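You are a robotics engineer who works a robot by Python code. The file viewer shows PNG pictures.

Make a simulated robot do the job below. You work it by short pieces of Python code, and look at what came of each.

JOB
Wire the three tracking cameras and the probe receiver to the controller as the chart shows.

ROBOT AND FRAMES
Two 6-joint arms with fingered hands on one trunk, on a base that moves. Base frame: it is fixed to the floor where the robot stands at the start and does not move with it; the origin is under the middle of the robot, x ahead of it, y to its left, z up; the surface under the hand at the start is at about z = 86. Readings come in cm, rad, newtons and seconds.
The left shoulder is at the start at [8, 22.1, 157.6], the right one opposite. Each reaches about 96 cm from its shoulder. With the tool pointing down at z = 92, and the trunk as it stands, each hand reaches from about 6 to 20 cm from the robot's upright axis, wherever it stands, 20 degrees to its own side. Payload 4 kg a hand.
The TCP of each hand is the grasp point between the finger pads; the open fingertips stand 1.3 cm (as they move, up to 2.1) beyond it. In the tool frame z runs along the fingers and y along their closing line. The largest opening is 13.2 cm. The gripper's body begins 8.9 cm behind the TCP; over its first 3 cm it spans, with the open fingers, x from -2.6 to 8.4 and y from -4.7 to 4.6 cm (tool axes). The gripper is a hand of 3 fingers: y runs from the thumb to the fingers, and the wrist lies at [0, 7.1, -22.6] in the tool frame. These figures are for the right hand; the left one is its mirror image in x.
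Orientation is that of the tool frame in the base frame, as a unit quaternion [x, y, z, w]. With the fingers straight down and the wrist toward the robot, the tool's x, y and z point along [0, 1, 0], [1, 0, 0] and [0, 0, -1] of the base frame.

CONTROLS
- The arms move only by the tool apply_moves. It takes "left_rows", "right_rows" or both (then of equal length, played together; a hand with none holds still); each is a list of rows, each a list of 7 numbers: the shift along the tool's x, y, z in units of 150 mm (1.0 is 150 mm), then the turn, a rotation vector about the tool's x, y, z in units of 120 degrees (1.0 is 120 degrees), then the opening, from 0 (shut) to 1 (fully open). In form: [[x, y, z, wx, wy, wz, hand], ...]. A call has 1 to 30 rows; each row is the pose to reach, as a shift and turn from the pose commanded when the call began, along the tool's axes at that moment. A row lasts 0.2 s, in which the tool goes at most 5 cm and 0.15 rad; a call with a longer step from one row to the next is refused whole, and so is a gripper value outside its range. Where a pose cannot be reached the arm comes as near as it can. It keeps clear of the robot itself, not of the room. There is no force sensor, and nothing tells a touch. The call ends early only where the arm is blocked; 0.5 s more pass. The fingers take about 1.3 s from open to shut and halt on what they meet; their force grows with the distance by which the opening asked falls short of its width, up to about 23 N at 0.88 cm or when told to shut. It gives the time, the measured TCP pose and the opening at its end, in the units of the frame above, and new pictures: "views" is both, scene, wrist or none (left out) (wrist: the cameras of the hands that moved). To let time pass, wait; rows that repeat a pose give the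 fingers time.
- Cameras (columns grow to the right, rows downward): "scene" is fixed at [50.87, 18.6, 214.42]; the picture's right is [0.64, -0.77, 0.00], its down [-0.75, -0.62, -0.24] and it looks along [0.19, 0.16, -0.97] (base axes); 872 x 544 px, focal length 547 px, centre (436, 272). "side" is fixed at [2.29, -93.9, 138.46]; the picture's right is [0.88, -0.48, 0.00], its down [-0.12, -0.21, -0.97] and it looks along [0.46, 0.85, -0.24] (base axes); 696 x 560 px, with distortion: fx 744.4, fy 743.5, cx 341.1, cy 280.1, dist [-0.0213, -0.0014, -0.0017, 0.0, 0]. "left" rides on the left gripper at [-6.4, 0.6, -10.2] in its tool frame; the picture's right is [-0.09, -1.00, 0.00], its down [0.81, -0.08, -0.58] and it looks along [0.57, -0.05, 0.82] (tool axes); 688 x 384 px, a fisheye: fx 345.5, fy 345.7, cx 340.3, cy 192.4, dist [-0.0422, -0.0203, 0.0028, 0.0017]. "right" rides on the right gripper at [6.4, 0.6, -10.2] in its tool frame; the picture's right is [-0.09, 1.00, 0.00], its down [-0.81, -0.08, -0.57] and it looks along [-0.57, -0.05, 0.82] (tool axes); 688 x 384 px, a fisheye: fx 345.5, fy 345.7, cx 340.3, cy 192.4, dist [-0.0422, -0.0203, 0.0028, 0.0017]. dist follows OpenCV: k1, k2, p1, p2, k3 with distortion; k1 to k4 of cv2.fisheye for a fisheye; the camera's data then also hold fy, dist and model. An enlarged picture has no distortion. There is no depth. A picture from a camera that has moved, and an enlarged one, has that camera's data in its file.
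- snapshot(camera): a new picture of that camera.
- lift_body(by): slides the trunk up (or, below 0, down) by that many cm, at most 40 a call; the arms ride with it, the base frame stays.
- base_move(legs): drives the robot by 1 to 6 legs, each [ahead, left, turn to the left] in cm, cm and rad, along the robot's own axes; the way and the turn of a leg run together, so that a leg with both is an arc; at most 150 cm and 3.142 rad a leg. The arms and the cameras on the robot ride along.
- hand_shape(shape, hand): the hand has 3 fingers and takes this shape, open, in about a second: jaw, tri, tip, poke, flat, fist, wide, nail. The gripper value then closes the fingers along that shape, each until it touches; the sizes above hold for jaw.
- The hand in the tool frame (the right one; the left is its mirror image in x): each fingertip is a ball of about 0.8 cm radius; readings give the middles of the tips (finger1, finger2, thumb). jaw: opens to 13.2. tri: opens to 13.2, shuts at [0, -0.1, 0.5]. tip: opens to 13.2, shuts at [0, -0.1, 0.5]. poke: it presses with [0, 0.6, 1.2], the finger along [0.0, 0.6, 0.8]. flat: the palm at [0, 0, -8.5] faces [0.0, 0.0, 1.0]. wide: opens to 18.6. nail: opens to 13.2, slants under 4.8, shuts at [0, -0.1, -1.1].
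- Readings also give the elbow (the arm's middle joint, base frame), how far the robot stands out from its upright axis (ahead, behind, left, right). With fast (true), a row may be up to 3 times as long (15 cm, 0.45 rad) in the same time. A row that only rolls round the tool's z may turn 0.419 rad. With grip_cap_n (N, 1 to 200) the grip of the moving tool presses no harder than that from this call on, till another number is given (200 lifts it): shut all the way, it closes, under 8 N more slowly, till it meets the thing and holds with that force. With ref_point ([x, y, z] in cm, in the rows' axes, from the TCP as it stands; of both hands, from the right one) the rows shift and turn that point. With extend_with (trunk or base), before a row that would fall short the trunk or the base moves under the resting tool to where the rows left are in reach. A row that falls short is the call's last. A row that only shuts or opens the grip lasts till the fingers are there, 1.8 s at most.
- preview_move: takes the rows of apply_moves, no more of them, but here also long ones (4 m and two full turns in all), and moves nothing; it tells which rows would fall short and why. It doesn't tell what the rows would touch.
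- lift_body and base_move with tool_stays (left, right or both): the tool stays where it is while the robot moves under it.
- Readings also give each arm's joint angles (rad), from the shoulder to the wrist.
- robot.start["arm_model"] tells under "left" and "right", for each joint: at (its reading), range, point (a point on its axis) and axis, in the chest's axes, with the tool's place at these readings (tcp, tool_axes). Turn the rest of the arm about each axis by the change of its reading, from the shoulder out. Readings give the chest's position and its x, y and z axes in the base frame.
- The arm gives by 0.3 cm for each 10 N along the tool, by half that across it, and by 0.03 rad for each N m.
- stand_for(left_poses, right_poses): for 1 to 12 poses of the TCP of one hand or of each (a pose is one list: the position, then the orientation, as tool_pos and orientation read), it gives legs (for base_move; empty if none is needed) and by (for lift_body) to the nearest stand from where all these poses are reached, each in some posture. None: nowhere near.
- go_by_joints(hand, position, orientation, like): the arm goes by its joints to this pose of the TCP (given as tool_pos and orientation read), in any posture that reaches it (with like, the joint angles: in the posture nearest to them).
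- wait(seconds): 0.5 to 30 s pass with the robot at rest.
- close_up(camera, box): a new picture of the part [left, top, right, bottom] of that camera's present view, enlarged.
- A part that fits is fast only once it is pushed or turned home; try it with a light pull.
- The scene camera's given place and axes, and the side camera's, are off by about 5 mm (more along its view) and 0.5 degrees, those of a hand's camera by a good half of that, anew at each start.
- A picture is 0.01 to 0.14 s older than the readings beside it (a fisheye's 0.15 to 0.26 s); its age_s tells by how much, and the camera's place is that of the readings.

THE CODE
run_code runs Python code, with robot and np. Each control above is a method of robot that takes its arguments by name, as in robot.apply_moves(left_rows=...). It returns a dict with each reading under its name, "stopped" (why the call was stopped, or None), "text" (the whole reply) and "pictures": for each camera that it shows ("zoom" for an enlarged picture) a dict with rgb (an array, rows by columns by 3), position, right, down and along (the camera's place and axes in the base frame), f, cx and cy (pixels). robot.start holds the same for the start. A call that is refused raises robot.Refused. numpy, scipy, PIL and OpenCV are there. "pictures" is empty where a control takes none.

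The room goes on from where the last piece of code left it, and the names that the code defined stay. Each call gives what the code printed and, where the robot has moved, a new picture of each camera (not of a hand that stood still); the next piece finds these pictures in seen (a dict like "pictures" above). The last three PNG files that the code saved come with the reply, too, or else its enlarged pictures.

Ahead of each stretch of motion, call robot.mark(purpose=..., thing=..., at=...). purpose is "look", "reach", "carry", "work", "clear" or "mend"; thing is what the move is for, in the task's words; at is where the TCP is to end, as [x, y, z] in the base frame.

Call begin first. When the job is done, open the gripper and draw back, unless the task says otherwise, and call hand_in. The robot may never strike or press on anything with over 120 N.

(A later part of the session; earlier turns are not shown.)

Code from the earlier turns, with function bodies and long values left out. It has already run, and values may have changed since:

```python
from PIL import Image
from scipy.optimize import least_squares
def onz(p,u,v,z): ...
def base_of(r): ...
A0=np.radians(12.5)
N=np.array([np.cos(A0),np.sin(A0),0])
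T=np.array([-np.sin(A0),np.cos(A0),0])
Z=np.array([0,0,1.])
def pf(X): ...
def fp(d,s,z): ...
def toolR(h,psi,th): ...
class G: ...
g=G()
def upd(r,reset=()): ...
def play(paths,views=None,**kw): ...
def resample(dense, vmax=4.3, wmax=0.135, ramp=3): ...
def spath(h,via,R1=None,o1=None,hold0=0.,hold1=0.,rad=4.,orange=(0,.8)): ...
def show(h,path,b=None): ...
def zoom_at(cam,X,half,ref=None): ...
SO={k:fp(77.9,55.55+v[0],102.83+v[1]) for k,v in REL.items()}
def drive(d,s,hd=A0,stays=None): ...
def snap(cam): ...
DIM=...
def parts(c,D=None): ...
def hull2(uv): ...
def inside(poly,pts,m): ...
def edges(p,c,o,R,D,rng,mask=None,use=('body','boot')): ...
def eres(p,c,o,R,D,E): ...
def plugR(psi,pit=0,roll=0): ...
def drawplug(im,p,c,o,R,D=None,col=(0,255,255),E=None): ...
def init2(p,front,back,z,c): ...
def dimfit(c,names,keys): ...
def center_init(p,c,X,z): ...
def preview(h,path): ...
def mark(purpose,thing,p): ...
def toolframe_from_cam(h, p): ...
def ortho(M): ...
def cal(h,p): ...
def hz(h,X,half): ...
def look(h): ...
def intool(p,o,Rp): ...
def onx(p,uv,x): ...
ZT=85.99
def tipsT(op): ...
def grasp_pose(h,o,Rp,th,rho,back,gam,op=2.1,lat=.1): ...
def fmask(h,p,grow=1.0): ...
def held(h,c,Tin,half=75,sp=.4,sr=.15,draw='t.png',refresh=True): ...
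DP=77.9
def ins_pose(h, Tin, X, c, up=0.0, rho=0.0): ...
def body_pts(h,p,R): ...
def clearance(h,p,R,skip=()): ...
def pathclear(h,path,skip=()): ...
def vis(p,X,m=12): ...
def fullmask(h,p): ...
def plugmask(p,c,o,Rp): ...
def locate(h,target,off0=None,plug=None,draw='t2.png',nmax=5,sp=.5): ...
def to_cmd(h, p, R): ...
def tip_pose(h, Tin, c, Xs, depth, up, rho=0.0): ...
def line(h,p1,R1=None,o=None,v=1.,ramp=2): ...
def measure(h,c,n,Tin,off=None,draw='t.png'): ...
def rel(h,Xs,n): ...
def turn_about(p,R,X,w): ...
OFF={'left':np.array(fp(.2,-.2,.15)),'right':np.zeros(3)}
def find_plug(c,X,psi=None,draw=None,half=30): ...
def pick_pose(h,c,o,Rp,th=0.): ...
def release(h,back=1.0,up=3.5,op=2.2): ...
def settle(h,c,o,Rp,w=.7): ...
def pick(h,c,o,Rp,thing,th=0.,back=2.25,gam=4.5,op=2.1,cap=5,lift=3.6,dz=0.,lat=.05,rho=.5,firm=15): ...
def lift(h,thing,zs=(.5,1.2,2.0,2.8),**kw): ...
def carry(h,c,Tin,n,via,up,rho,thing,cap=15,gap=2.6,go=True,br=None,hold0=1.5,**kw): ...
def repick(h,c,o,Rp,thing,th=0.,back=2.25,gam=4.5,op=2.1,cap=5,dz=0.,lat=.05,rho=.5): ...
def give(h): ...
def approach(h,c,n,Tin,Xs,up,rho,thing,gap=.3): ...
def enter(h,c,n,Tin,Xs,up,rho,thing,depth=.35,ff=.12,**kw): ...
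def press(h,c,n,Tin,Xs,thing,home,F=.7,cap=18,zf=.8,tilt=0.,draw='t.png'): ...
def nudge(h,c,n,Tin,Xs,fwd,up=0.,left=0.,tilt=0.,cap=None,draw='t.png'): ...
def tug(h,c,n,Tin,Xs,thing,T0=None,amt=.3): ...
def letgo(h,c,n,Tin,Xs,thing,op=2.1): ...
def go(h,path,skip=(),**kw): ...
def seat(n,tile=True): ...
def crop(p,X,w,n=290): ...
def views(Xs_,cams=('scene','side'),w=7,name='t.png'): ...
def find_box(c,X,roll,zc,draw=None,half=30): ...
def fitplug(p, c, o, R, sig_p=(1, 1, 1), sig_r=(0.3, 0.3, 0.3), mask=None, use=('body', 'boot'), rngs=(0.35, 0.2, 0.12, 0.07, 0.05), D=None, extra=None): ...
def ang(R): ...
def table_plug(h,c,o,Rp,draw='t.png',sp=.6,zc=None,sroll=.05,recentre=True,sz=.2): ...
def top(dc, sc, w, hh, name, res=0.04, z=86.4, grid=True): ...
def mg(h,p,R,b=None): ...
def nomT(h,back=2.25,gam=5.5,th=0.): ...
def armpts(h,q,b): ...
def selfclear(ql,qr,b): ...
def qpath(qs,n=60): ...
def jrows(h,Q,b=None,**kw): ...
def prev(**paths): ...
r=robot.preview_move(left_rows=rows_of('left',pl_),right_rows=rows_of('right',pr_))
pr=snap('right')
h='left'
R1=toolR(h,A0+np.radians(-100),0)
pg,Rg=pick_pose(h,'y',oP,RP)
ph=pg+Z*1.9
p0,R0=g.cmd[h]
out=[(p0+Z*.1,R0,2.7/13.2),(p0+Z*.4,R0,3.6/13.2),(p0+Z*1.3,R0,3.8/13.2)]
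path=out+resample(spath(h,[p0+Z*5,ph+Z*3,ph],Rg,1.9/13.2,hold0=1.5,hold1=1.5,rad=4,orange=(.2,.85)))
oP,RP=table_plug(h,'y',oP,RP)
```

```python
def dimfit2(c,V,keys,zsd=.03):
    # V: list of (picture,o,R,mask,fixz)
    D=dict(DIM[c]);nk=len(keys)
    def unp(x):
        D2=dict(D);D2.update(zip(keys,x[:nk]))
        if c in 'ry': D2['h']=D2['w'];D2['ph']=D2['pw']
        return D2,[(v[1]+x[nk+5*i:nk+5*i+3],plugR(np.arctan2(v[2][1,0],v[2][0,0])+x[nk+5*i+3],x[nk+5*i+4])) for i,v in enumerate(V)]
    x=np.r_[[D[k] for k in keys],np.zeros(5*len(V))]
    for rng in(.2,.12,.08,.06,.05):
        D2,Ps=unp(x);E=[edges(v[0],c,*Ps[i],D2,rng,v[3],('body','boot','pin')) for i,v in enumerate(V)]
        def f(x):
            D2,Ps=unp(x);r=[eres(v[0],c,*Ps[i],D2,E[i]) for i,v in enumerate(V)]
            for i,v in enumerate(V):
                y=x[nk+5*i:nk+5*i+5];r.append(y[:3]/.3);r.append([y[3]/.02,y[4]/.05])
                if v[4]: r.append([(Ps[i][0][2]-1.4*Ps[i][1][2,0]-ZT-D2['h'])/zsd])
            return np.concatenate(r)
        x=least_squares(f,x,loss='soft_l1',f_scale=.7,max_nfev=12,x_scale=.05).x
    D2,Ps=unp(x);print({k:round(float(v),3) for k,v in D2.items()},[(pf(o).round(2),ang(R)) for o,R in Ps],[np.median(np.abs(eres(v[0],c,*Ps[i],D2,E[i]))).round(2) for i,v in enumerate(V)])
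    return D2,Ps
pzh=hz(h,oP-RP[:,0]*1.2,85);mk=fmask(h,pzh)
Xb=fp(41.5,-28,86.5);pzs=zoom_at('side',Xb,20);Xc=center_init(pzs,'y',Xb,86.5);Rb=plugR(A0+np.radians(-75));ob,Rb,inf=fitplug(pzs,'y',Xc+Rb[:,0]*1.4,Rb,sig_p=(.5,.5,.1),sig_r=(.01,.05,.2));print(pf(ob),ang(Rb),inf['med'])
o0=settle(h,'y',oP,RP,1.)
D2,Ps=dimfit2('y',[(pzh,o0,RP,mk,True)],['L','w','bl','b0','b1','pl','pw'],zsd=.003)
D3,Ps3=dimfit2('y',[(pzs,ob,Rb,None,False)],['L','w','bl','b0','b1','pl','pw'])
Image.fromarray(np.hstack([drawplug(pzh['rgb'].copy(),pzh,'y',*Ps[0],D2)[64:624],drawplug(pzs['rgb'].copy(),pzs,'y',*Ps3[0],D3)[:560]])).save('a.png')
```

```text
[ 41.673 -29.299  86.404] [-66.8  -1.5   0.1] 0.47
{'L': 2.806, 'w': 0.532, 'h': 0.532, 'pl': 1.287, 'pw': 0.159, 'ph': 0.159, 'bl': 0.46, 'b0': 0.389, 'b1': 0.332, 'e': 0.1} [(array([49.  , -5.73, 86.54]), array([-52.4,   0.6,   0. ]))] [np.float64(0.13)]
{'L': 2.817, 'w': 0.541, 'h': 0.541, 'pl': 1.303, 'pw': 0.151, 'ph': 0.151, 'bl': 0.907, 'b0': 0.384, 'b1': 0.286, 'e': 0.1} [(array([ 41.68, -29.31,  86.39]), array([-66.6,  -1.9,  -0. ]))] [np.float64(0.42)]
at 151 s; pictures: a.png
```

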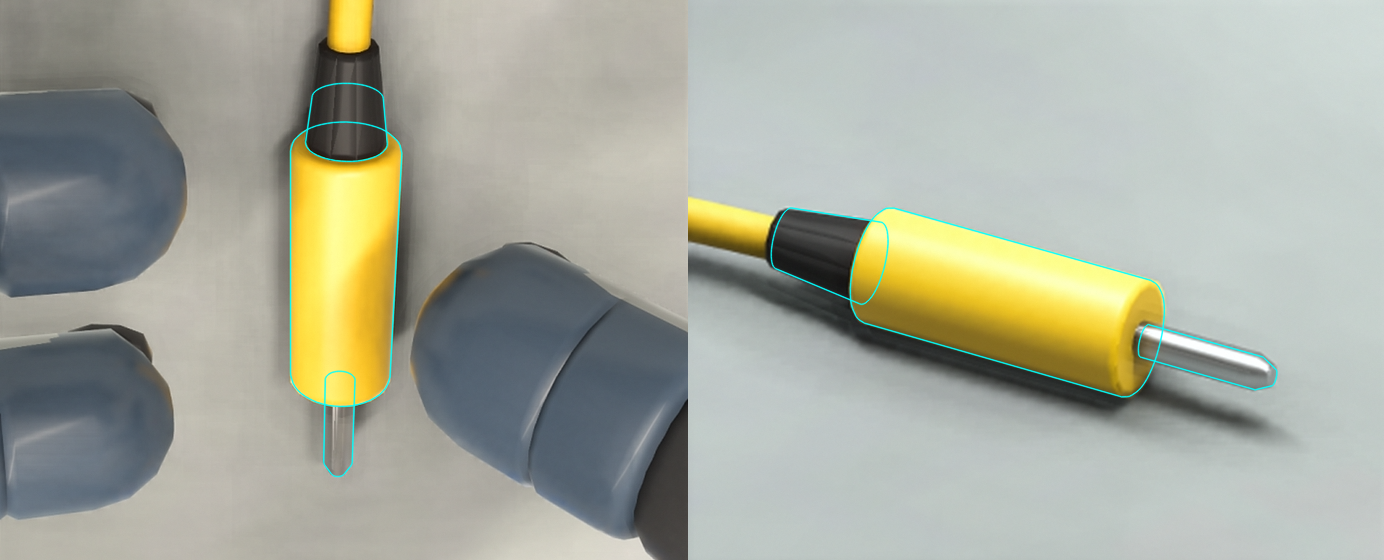

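```python
DIM['y'].update(w=.534,h=.534,L=2.81,pl=1.32,pw=.165)
oP,RP=Ps[0];RP=plugR(np.arctan2(RP[1,0],RP[0,0]))
Tin=pick(h,'y',oP,RP,'yellow sync cable plug',op=1.9,lat=.0,back=2.3,gam=4.5,th=np.radians(1.5))
lift(h,'yellow sync cable to SYNC')
Tin,pz,o_,R_=held(h,'y',(Tin[0]+np.array([0,0,-.3]),Tin[1]))
```

```text
left t 153.1 at [47.82 -3.95 85.81] err [0.17 0.05 0.23] rot [ 0.    -0.005  0.004] open 0.49
[[-1.14, 0.96, -0.99], [1.21, 1.0, -1.11], [0.01, -1.24, -1.26]]
left t 154.5 at [47.64 -3.92 88.3 ] err [-0.    0.08 -0.08] rot [ 0.003 -0.004  0.002] open 0.4
[[-1.14, 0.96, -0.99], [1.24, 0.95, -1.01], [0.05, -1.2, -1.18]]
plug [49.01  -5.635 89.095] [-54.2  -0.4  -0.4] n 83 0.22 [0.03  0.025 0.045 0.001 0.009 0.002] | in tool [ 2.26 -0.21 -0.73] theta 1.8 yaw-to-thumb 2.9
at 155 s; pictures: scene, left, side, t.png
```

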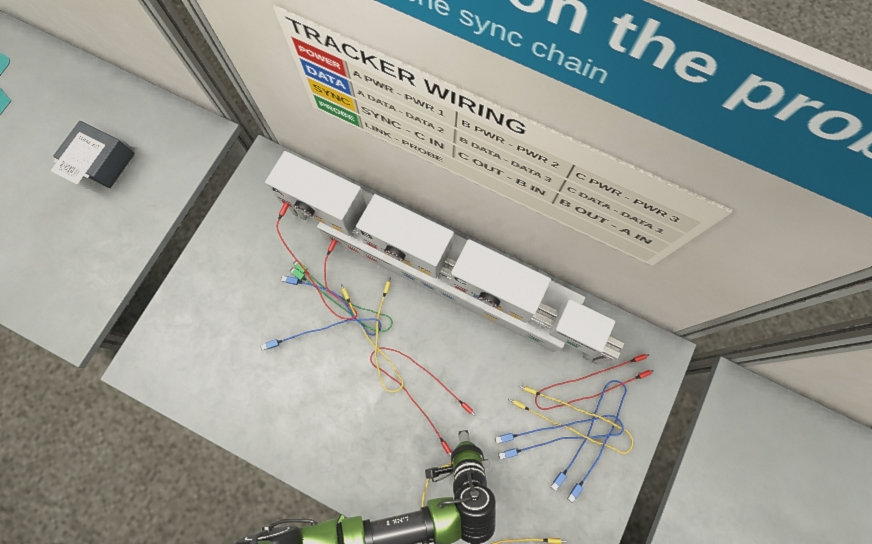

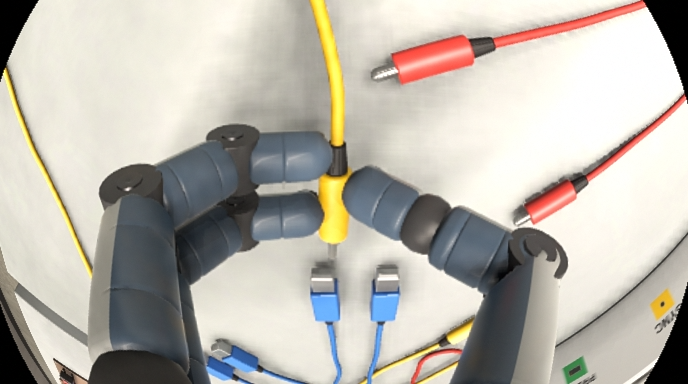

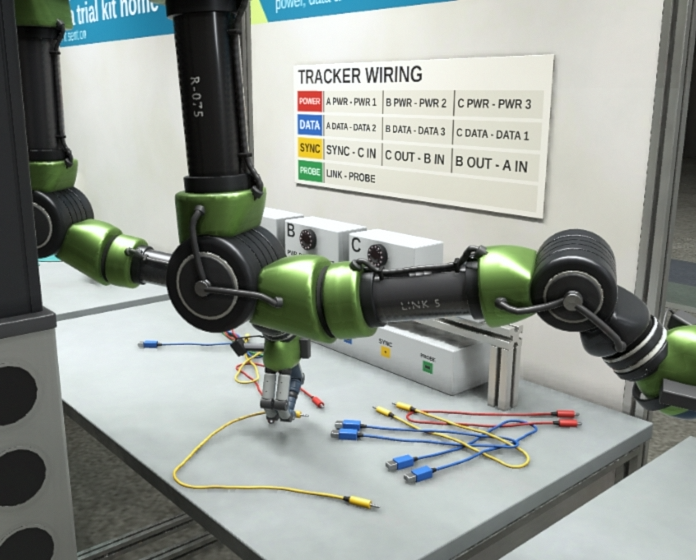

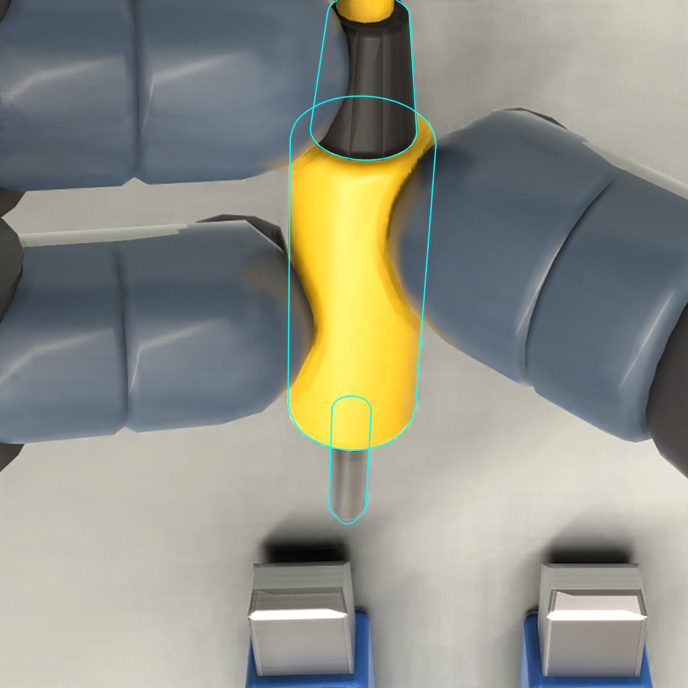

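```python
n='SYNC';th_='yellow sync cable to SYNC'
res=carry(h,'y',Tin,n,[fp(48.5,1,93),fp(54,9,93.5),fp(63,8,92)],4.5,0,th_,cap=7,hold0=1.)
if res is None: Tin,Xs,o_,R_=measure(h,'y',n,Tin,OFF[h])
```

```text
left 11 rows; min margin 0.46 jump 0.22 q end [-0.39  0.42  0.    0.84 -0.7  -1.47 -1.04] tilt max 6 zmin 88.9
{'dev': 4.03, 'lens': 4.11, 'plugs': 34.01, 'table': 3.0}
margin at full depth [0.02, 0.02]
left t 158.2 at [71.92  4.98 89.  ] err [-0.09 -0.02  0.11] rot [ 0.004  0.003 -0.002] open 0.0
[[-1.26, 0.36, -1.21], [1.21, 0.41, -1.18], [0.0, -0.6, -1.35]]
numpy/_core/fromnumeric.py:3860: RuntimeWarning: Mean of empty slice.
  return _methods._mean(a, axis=axis, dtype=dtype,
numpy/_core/_methods.py:144: RuntimeWarning: invalid value encountered in scalar divide
  ret = ret.dtype.type(ret / rcount)
plug [74.048  4.983 90.086] [-0.2  4.5  0.5] n 0 nan [0.4   0.4   0.4   0.001 0.15  0.15 ] | in tool [ 2.26 -0.21 -0.73] theta 1.8 yaw-to-thumb 2.9
socket SYNC [78.197  5.028 90.067] off [ 0.297 -0.272  0.257] rot [-0.    -0.019 -0.004] bias 0.027 [('SYNC', 56), ('DATA3', 6), ('DATA2', 56), ('DATA1', 56)] med 0.21 [0.036 0.009 0.023]
socket - tip (ahead,left,up) [ 2.834  0.05  -0.122]
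at 158 s; pictures: scene, left, side, t.png
```

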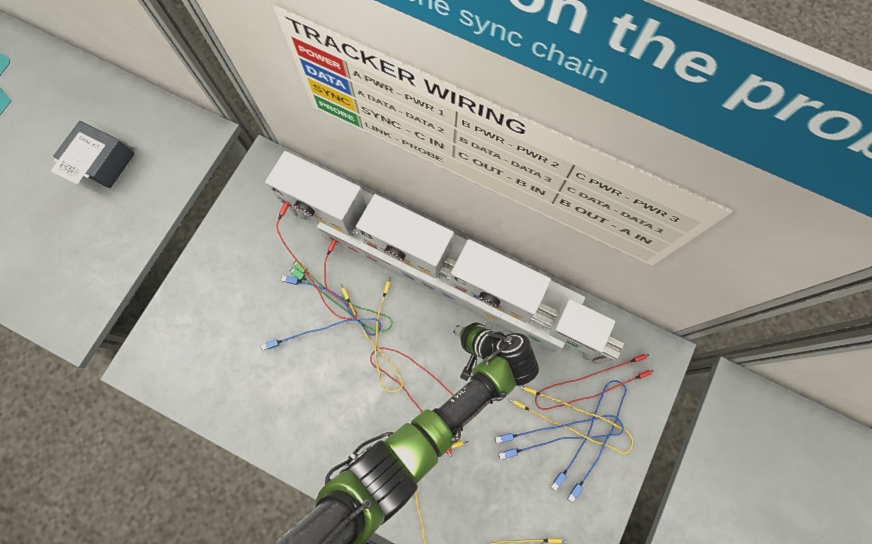

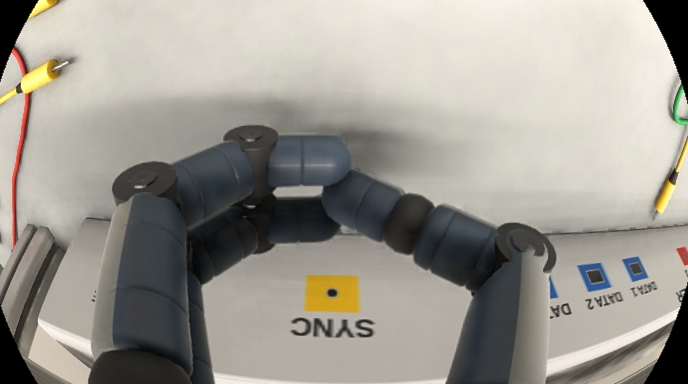

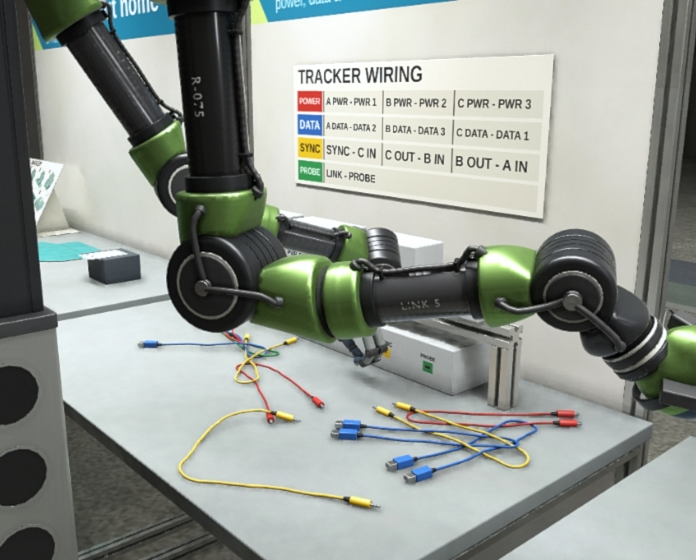

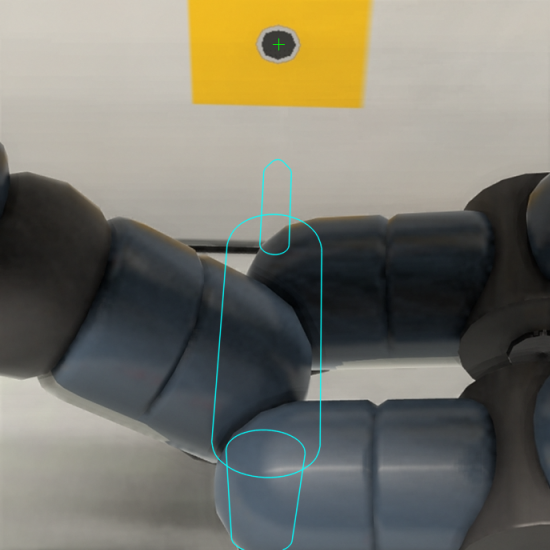

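```python
p=zoom_at('side',fp(48,0,86.5),34);Image.fromarray(p['rgb']).save('a.png')
top(45,-8,56,36,'b.png',res=.05)
b=base_of(g.r)
for z in(157.6,154,151,148):
    bb=(b[0],b[1],b[2],z)
    print(z,[(n,mg(h,*tip_pose(h,nomT(h),'y',SO[n]+OFF[h],2.1,np.radians(5),0),bb)) for n in('SYNC','CIN','DATA1','DATA3','PROBE','LINK')],mg(h,fp(41,-27,86),toolR(h,A0+np.radians(-70),0),bb))
```

```text
157.6 [('SYNC', [0.02, 0.02]), ('CIN', [0.29, 0.29]), ('DATA1', [0.41, 0.41]), ('DATA3', [0.37, 0.37]), ('PROBE', []), ('LINK', [0.17, 0.17])] [0.46, 0.44]
154 [('SYNC', [0.38, 0.38]), ('CIN', [0.21, 0.21]), ('DATA1', [0.61, 0.45]), ('DATA3', [0.58, 0.45]), ('PROBE', []), ('LINK', [0.21, 0.21])] [0.54, 0.42]
151 [('SYNC', [0.45, 0.42]), ('CIN', [0.15, 0.15]), ('DATA1', [0.65, 0.43]), ('DATA3', [0.53, 0.44]), ('PROBE', [0.07, 0.07]), ('LINK', [0.13, 0.13])] [0.46, 0.42]
148 [('SYNC', [0.37, 0.37]), ('CIN', [0.09, 0.09]), ('DATA1', [0.58, 0.42]), ('DATA3', [0.46, 0.43]), ('PROBE', [0.33, 0.33]), ('LINK', [0.06, 0.06])] [0.39, 0.39]
at 158 s; pictures: a.png, b.png
```

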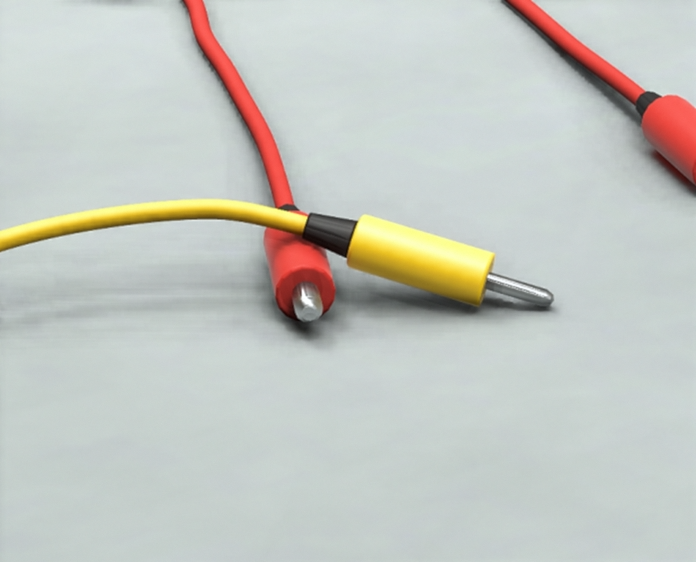

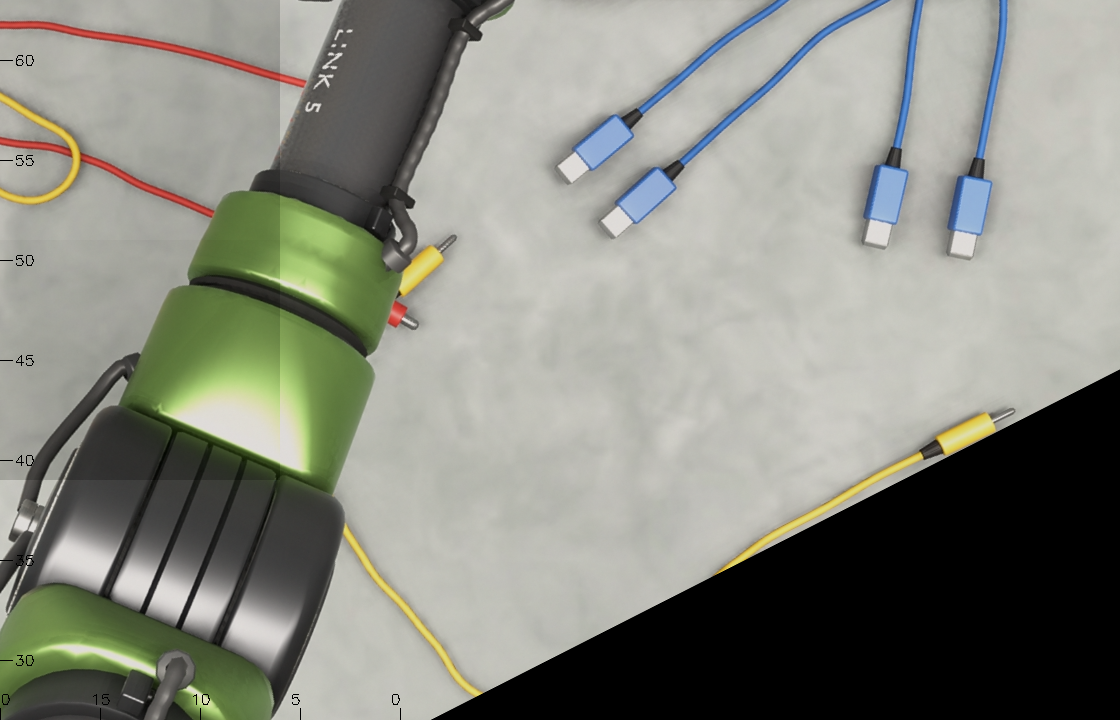

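```python
oP,RP=find_plug('y',fp(41.3,-28.3,86.5))
pg,Rg=pick_pose(h,'y',oP,RP);ph=pg+Z*1.9
path=resample(spath(h,[fp(64,1,92.5),fp(48,-18,93),ph+Z*4],Rg,1.9/13.2,hold0=2,hold1=1,rad=8,orange=(0,.6)))
mark('mend','yellow sync cable plug',ph);go(h,path)
r=robot.lift_body(by=-4);upd(r,['left','right']);print(r['chest position'],pf(r['left_tool_pos']))
oP,RP=table_plug(h,'y',oP,RP)
```

```text
scene plug [ 41.13 -27.05  86.53] [90.3  0.2 -0. ] 32 1.23
left 15 rows; min margin -0.12 jump 0.21 q end [-1.07  0.5   0.    0.81  0.57 -1.7   0.96] tilt max 6 zmin 89.4
{'dev': 5.14, 'lens': 5.12, 'plugs': 35.22, 'table': 3.5}
Traceback (most recent call last):
  File "code111", line 4, in <module>
    mark('mend','yellow sync cable plug',ph);go(h,path)
                                             ~~^^^^^^^^
  File "code70", line 5, in go
    if m[2:].min()<0.02 if len(m)>2 else False: raise RuntimeError('margin '+str(m))
                                                ^^^^^^^^^^^^^^^^^^^^^^^^^^^^^^^^^^^^
RuntimeError: margin [ 0.49  0.39  0.24  0.12  0.02 -0.05 -0.1  -0.12 -0.11 -0.07 -0.01  0.08  0.19  0.27  0.3 ]
at 158 s; pictures: 662_zoom.png
```

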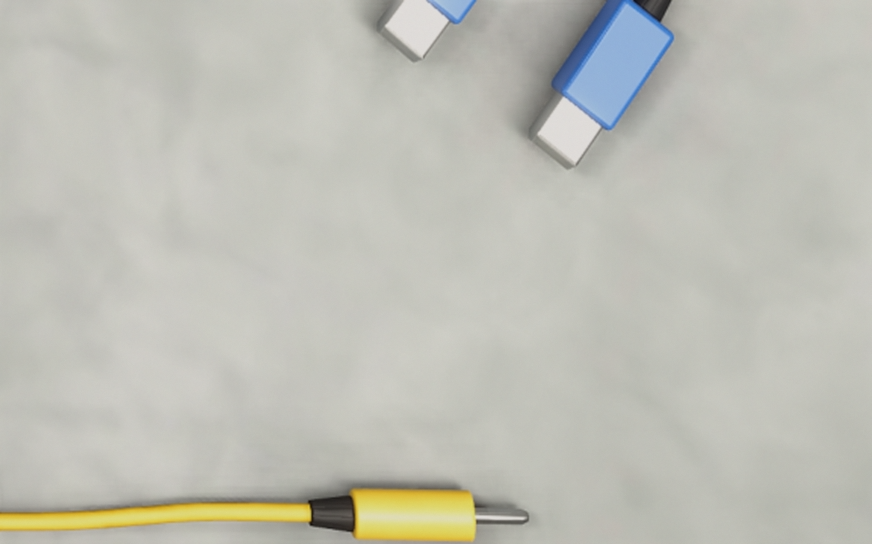

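```python
def scene_fit(c,X,psi_deg,draw=None,pit=0.,zc=None,sp=.02):
    p=zoom_at('scene',X,30);zc=zc or ZT+DIM[c]['h']-.1;R=plugR(A0+np.radians(psi_deg),np.radians(pit));Xc=center_init(p,c,X,zc)
    o,R,inf=fitplug(p,c,Xc+R[:,0]*1.4,R,sig_p=(1,1,.03),sig_r=(.02,sp,.2))
    if draw: Image.fromarray(drawplug(p['rgb'].copy(),p,c,o,R)).save(draw)
    o=o+fp(.45,-.36,.1);print('scene plug',pf(o).round(2),ang(R),inf['n'],inf['med']);return o,R
oP,RP=scene_fit('y',fp(41.3,-28.3,86.5),-63)
assert abs(ang(RP)[0]+63)<5
pg,Rg=pick_pose(h,'y',oP,RP);ph=pg+Z*1.9
path=resample(spath(h,[fp(64,1,92.5),fp(48,-18,93),ph+Z*4],Rg,1.9/13.2,hold0=2,hold1=1,rad=8,orange=(0,.6)))
mark('mend','yellow sync cable plug',ph);go(h,path)
r=robot.lift_body(by=-4);upd(r,['left','right']);print(r['chest position'],pf(r['left_tool_pos']))
oP,RP=table_plug(h,'y',oP,RP)
```

```text
scene plug [ 42.02 -29.48  86.53] [-64.    0.3   0. ] 129 0.11
left 13 rows; min margin 0.36 jump 0.16 q end [-1.32  0.32  0.    1.09 -0.69 -1.53 -1.37] tilt max 6 zmin 89.4
{'dev': 5.18, 'lens': 5.16, 'plugs': 35.25, 'table': 3.52}
left t 161.3 at [ 41.16 -27.39  91.85] err [0.11 0.11 0.17] rot [ 0.005 -0.003  0.   ] open 1.85
[15.51, -1.53, 153.6] [ 41.151 -27.417  87.83 ]
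table plug [ 42.07 -29.27  86.25] [-64.1   0.6   0. ] 164 0.13 in tool [ 2.11 -0.27  1.54] tool-cmd [-0.09  0.01 -0.03]
at 162 s; pictures: scene, right, left, side, t.png
```

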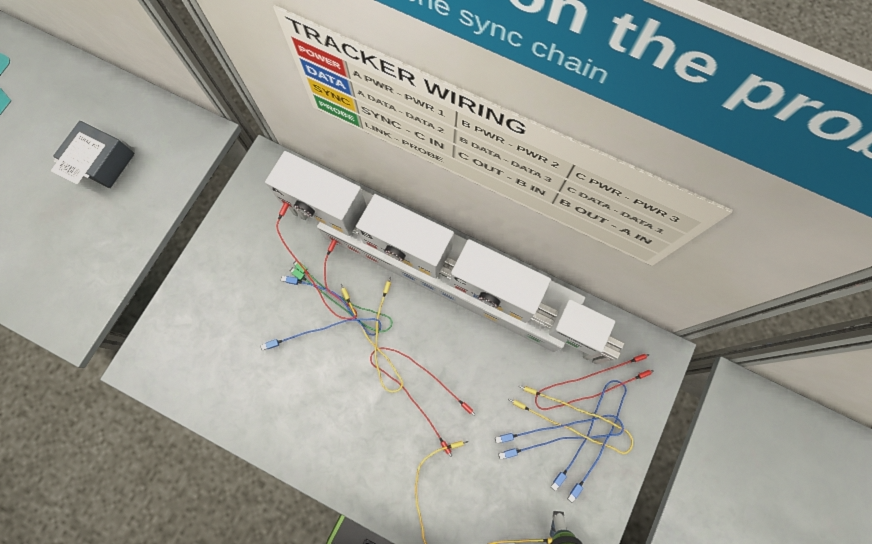

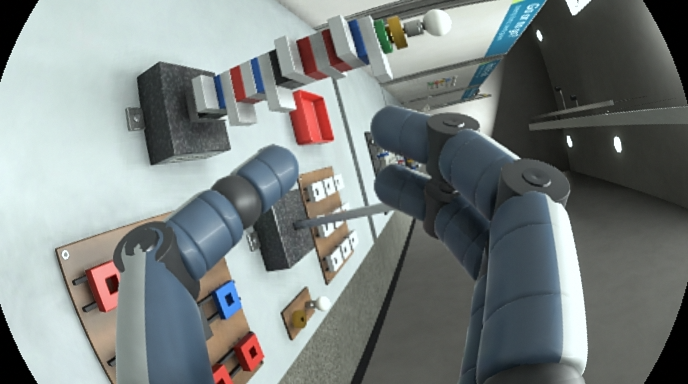

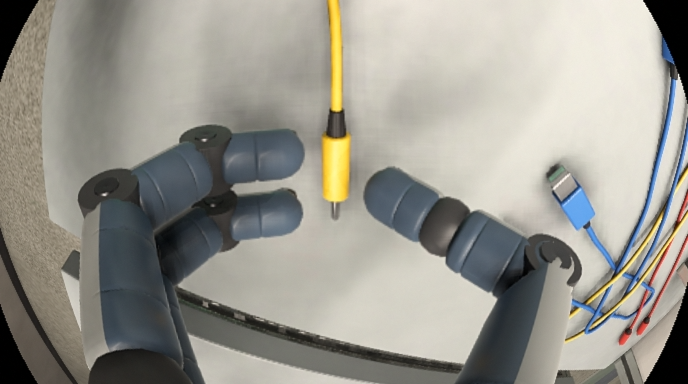

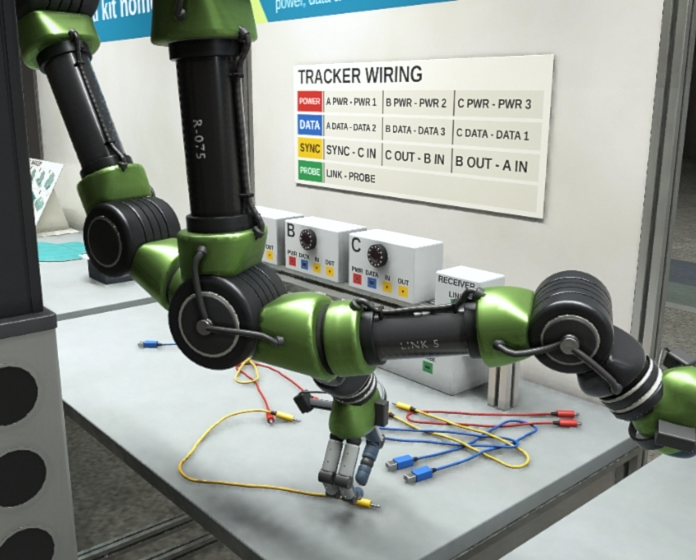

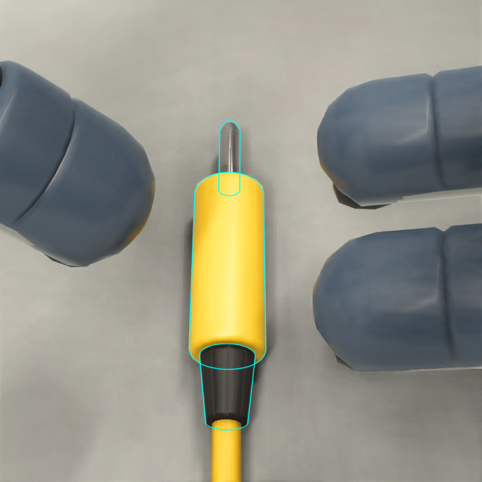

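```python
def down(h,c,o,Rp,thing,th=0.,back=2.2,gam=4.5,op=1.9,lat=0.,rho=.5,press=.23,wv=.8,purpose='reach'):
    # o,Rp as fitted in the last hand picture; the table's height is taken mostly from the plug
    C=o-Rp[:,0]*1.4;dzv=C[2]-(ZT+DIM[c]['h']+max(0,-Rp[2,0])*1.4)
    o2=settle(h,c,o,Rp,1-wv) if abs(Rp[2,0])<.06 else o
    pg,Rg=grasp_pose(h,o2,Rp,np.radians(th),np.radians(rho),back,np.radians(gam),lat=lat);p1,R1=to_cmd(h,pg,Rg);p0,R0=g.cmd[h]
    zv=p1[2]+dzv;zc=pg[2];p1[2]=wv*zv+(1-wv)*zc-press;print('contact by eye %.2f by command %.2f'%(zv,zc))
    free=np.array(g.r[h+'_fingertips'])
    path=resample(spath(h,[p1+Z*min(1.3,p0[2]-p1[2]-.2),p1],R1,op/13.2,rad=.6,hold1=1.1),vmax=.9,wmax=.08,ramp=2)
    mark(purpose,thing,p1);r=play({h:path});print('tips pushed up by',(free[:,2]-np.array(r[h+'_fingertips'])[:,2]).round(2),r[h+'_fingertips'])
    look(h);g.onT=(o2,Rp);return intool(g.last[h],o2,Rp)
def shut(h,cap=5,cap2=None,dz=0.):
    p,R=g.cmd[h];rows=([(p+Z*dz,R,g.op[h])] if dz else [])+[(p+Z*dz,R,0.)]
    r=play({h:rows},grip_cap_n=cap);print(r[h+'_fingertips'])
    if cap2: r=play({h:[(*g.cmd[h],0.)]},grip_cap_n=cap2);print(r[h+'_fingertips'])
Tin=down(h,'y',oP,RP,'yellow sync cable plug',th=-.5)
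p=zoom_at('side',oP-RP[:,0]*2+Z*1,18);Image.fromarray(p['rgb']).save('a.png')
```

```text
contact by eye 85.54 by command 85.79
left t 163.7 at [ 41.13 -27.32  85.69] err [ 0.   -0.03  0.33] rot [-0.005 -0.003  0.002] open 1.99
tips pushed up by [ 0.    0.07 -0.05] [[-1.19, 1.8, -1.16], [1.15, 1.73, -1.08], [-0.02, -1.84, -1.23]]
at 164 s; pictures: scene, left, side, a.png
```

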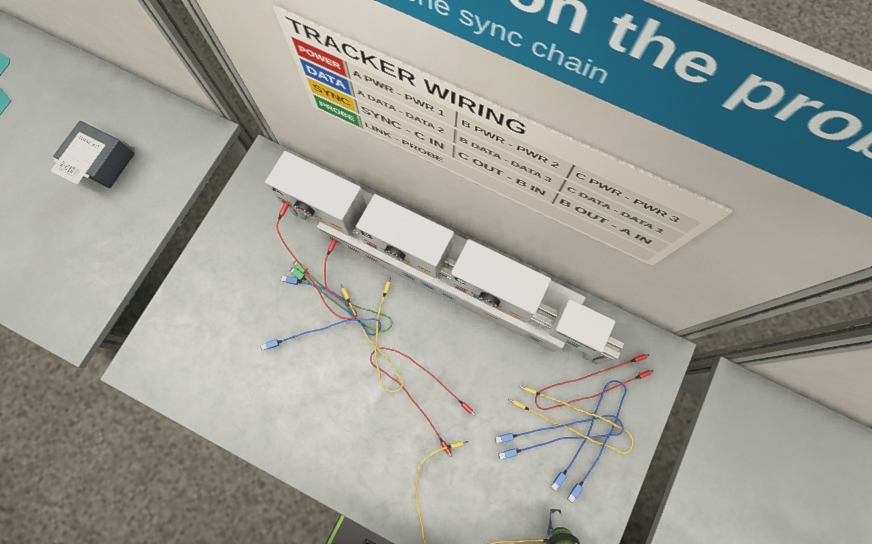

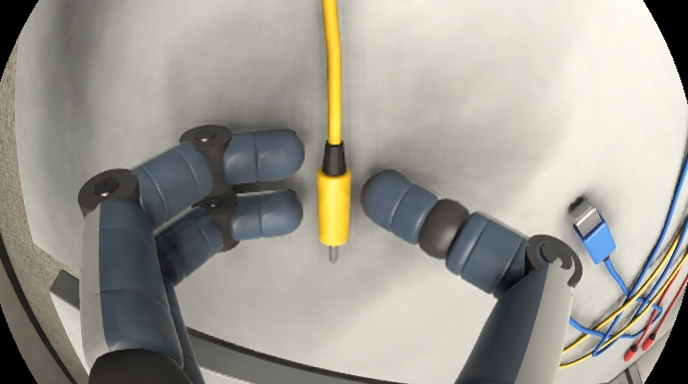

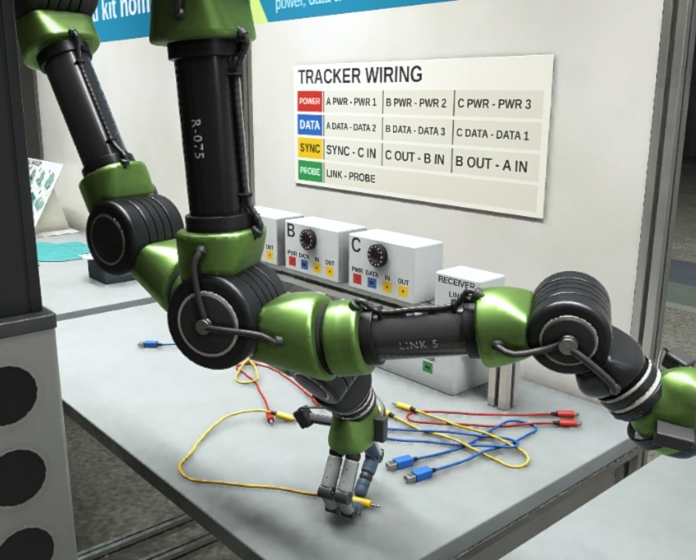

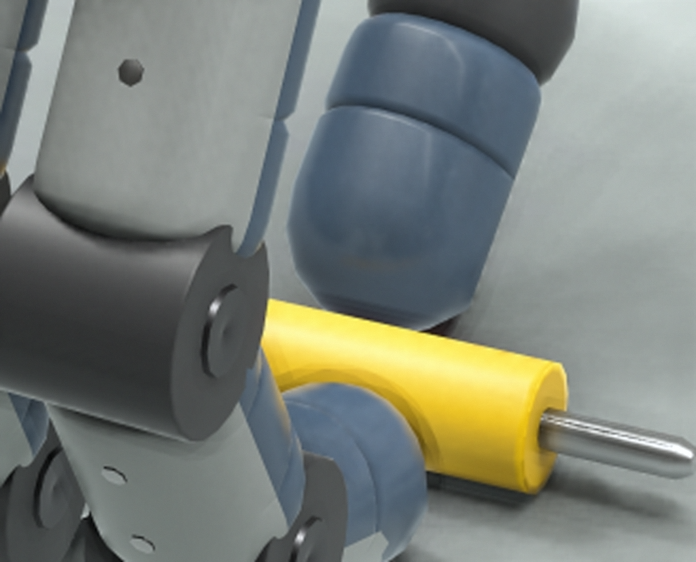

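```python
T1,pz,o_,R_=held(h,'y',Tin,draw=None,refresh=False)
shut(h,5,14,dz=.1)
T1,pz,o_,R_=held(h,'y',T1,draw=None)
lift(h,'yellow sync cable to SYNC')
Tin,pz,o_,R_=held(h,'y',T1)
```

```text
plug [ 42.104 -29.296  86.625] [-64.    0.6   0. ] n 163 0.24 [0.013 0.017 0.026 0.001 0.006 0.002] | in tool [ 2.16 -0.23 -0.98] theta -0.6 yaw-to-thumb 4.4
left t 165.1 at [ 41.16 -27.38  85.7 ] err [ 0.03 -0.09  0.24] rot [-0.004  0.002  0.005] open 0.91
[[-1.22, 1.08, -1.14], [1.21, 1.01, -1.06], [-0.05, -1.25, -1.41]]
left t 165.7 at [ 41.11 -27.59  85.59] err [-0.02 -0.3   0.13] rot [-0.005  0.003  0.005] open 0.77
[[-1.18, 0.98, -1.16], [1.19, 1.04, -1.27], [-0.04, -1.11, -1.49]]
plug [ 42.167 -29.237  86.682] [-63.2   0.7  -0.3] n 85 0.15 [0.02  0.026 0.04  0.001 0.009 0.002] | in tool [ 2.09 -0.25 -1.09] theta -0.9 yaw-to-thumb 5.2
left t 167.5 at [ 41.13 -27.26  88.25] err [-0.    0.03 -0.01] rot [-0.004  0.005  0.005] open 0.71
[[-1.18, 0.98, -1.16], [1.2, 0.99, -1.1], [-0.06, -1.19, -1.24]]
plug [ 42.092 -29.015  89.164] [-62.7   3.6  -0.4] n 87 0.3 [0.023 0.03  0.046 0.001 0.01  0.002] | in tool [ 2.12 -0.29 -1.  ] theta -4.0 yaw-to-thumb 5.7
at 168 s; pictures: scene, left, side, t.png
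```

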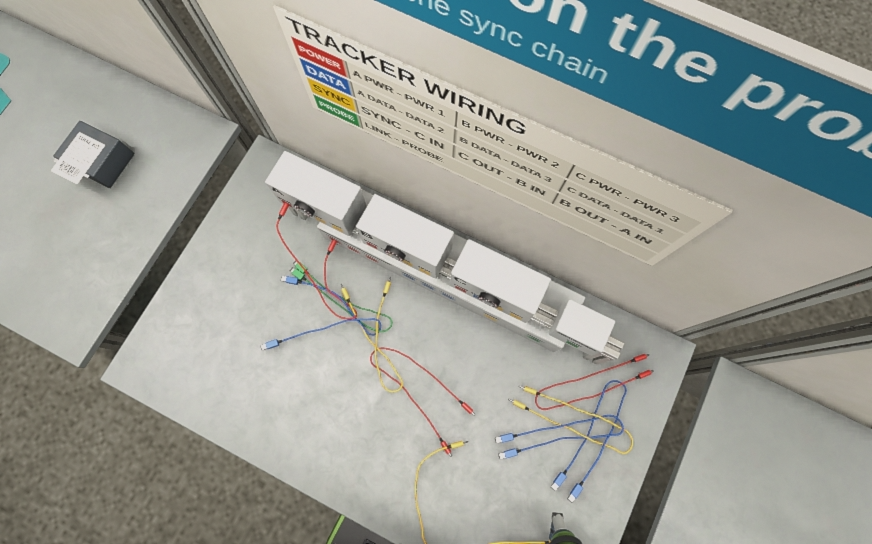

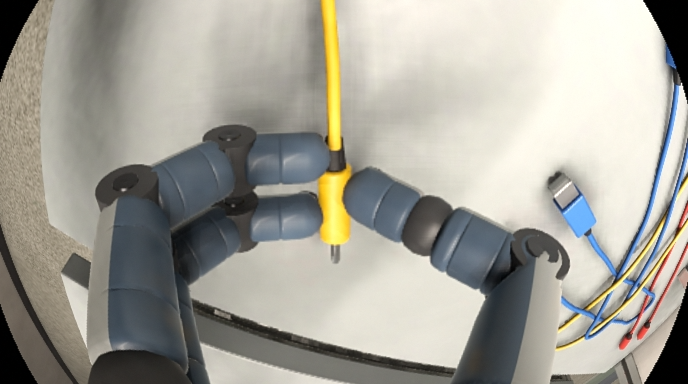

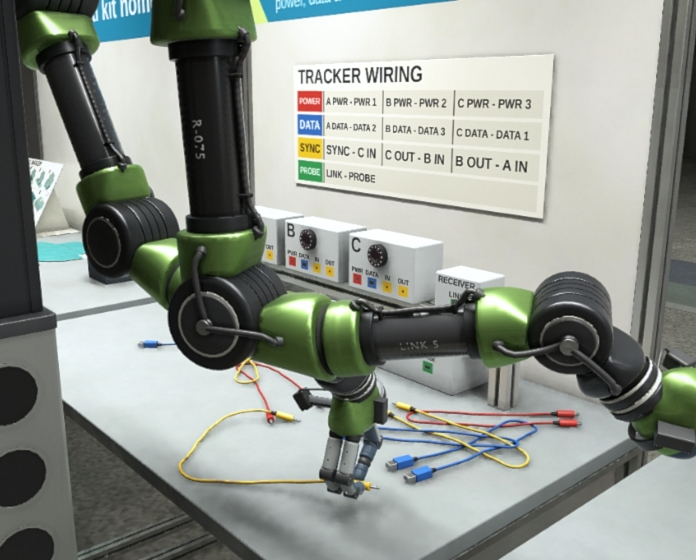

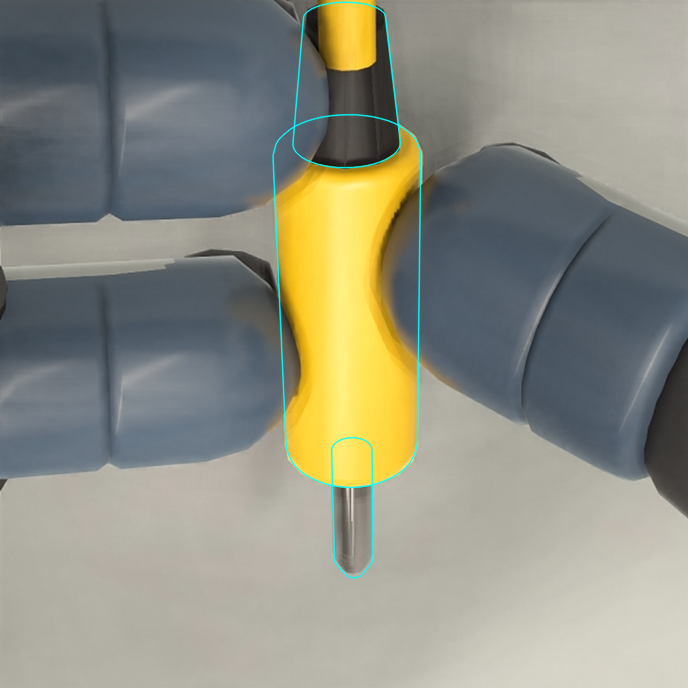

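```python
n='SYNC';th_='yellow sync cable to SYNC'
res=carry(h,'y',Tin,n,[fp(42,-16,89.3),fp(49,-5,89.6),fp(61,-2.5,89.8)],6.5,0,th_,cap=14,hold0=1.,vmax=3.2)
if res is None: Tin,Xs,o_,R_=measure(h,'y',n,Tin,OFF[h])
```

```text
left 18 rows; min margin 0.29 jump 0.11 q end [-0.38  0.41  0.    0.98 -0.68 -1.58 -1.21] tilt max 3 zmin 88.4
{'dev': 3.2, 'lens': 3.26, 'plugs': 34.43, 'table': 2.62}
margin at full depth [0.3, 0.3]
left t 171.7 at [72.06  4.92 88.43] err [-0.04 -0.1  -0.29] rot [ 0.004  0.005 -0.003] open 0.7
[[-1.18, 0.98, -1.16], [1.2, 0.99, -1.1], [-0.06, -1.19, -1.24]]
plug [74.22   5.209 89.63 ] [0.2 8.2 0.6] n 86 0.38 [0.036 0.008 0.042 0.001 0.011 0.002] | in tool [ 2.11 -0.3  -1.05] theta -6.0 yaw-to-thumb 6.0
socket SYNC [78.404  5.228 89.983] off [ 0.504 -0.072  0.173] rot [ 0.    -0.024 -0.002] bias 0.030 [('SYNC', 56), ('DATA3', 16), ('DATA2', 56), ('DATA1', 56)] med 0.23 [0.041 0.009 0.027]
socket - tip (ahead,left,up) [2.877 0.015 0.165]
at 172 s; pictures: scene, left, side, t.png
```

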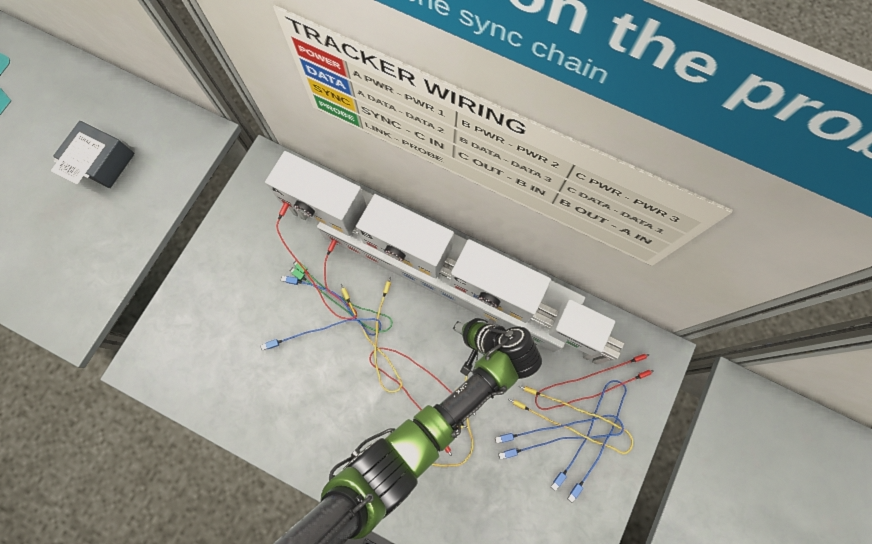

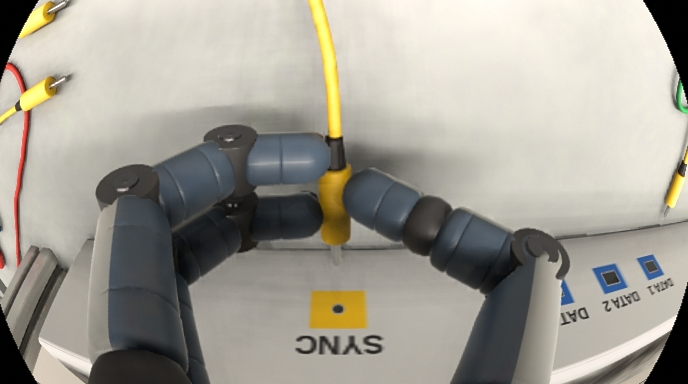

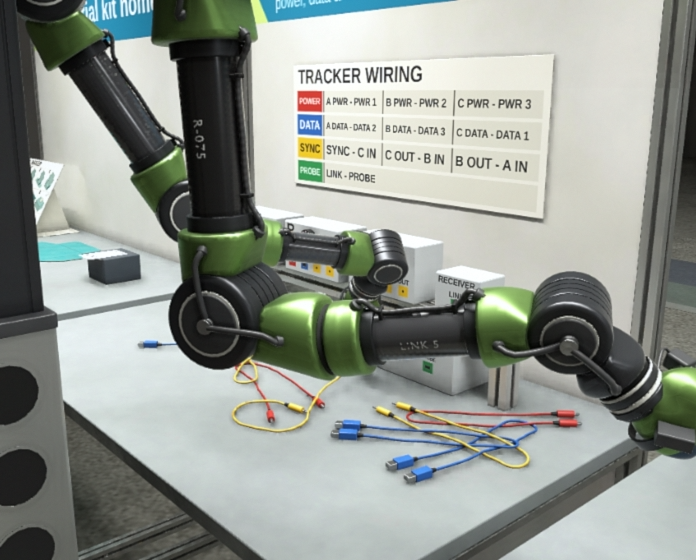

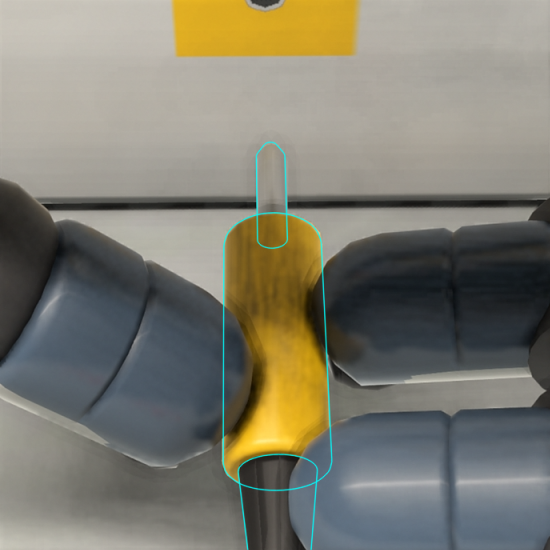

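```python
for rho in(0,-5,-9,-13):
    print(rho,[(up,clearance(h,*tip_pose(h,Tin,'y',SO[n],1.32,np.radians(up),np.radians(rho)))['dev']) for up in(6,7,8,9,10,11)],mg(h,*tip_pose(h,Tin,'y',Xs,2.1,np.radians(9),np.radians(rho))))
p,R=tip_pose(h,Tin,'y',SO[n],1.32,np.radians(8),np.radians(-9));X,r_=body_pts(h,p,R);print(np.c_[np.array([pf(x) for x in X]),r_,DP-X@N-r_].round(2))
```

```text
0 [(6, -1.41), (7, -1.04), (8, -0.67), (9, -0.3), (10, -0.01), (11, 0.19)] [0.3, 0.3]
-5 [(6, -1.03), (7, -0.77), (8, -0.53), (9, -0.28), (10, -0.04), (11, 0.16)] [0.14, 0.14]
-9 [(6, -1.04), (7, -0.8), (8, -0.56), (9, -0.32), (10, -0.08), (11, 0.15)] []
-13 [(6, -1.42), (7, -1.13), (8, -0.83), (9, -0.53), (10, -0.22), (11, 0.09)] []
[[ 74.49   4.1   89.37   0.85   2.56]
 [ 74.29   1.98  90.05   1.     2.61]
 [ 74.17   0.96  91.4    0.95   2.78]
 [ 74.05  -0.06  92.75   1.15   2.7 ]
 [ 74.06   0.43  94.76   1.05   2.79]
 [ 76.88   3.89  89.42   0.85   0.17]
 [ 76.68   1.77  90.1    1.     0.22]
 [ 76.56   0.75  91.45   0.95   0.39]
 [ 76.44  -0.27  92.8    1.15   0.31]
 [ 76.45   0.22  94.81   1.05   0.4 ]
 [ 75.89   6.44  89.89   0.85   1.16]
 [ 75.98   7.8   91.53   0.95   0.97]
 [ 76.1    9.88  94.29   1.2    0.6 ]
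 [ 75.93   8.41  96.59   1.05   0.92]
 [ 75.58   5.32 100.24   2.8   -0.48]
 [ 75.43   3.54  99.95   2.8   -0.33]
 [ 75.28   1.77  99.67   2.8   -0.18]
 [ 75.16   1.36 103.55   3.3   -0.56]
 [ 74.9   -1.02 105.9    3.3   -0.3 ]
 [ 74.46  -5.15 109.69   4.3   -0.86]
 [ 68.44   3.72  98.73   1.8    7.66]]
at 172 s; pictures: none, as the robot has not moved
```

```python
Tin,Xs,o_,R_=approach(h,'y',n,Tin,Xs,8,0,th_)
print(give(h)[0]@np.array([N,T,Z]).T,give(h)[1])
```

```text
left t 173.0 at [74.61  5.02 88.78] err [-0.07 -0.03 -0.11] rot [-0.001  0.001 -0.001] open 0.7
plug [76.803  5.187 89.783] [0.3 8.6 0.3] n 85 0.32 [0.038 0.008 0.043 0.001 0.011 0.002] | in tool [ 2.11 -0.31 -1.05] theta -6.2 yaw-to-thumb 6.1
socket SYNC [78.221  5.139 90.031] off [ 0.321 -0.161  0.221] rot [ 0.    -0.02  -0.003] bias 0.029 [('SYNC', 53), ('DATA3', 37), ('DATA2', 56), ('DATA1', 56)] med 0.20 [0.033 0.008 0.028]
socket - tip (ahead,left,up) [ 0.113 -0.054  0.051]
[ 1.    -0.207  0.759] 5608.788755896994
at 173 s; pictures: scene, left, side, t.png
```

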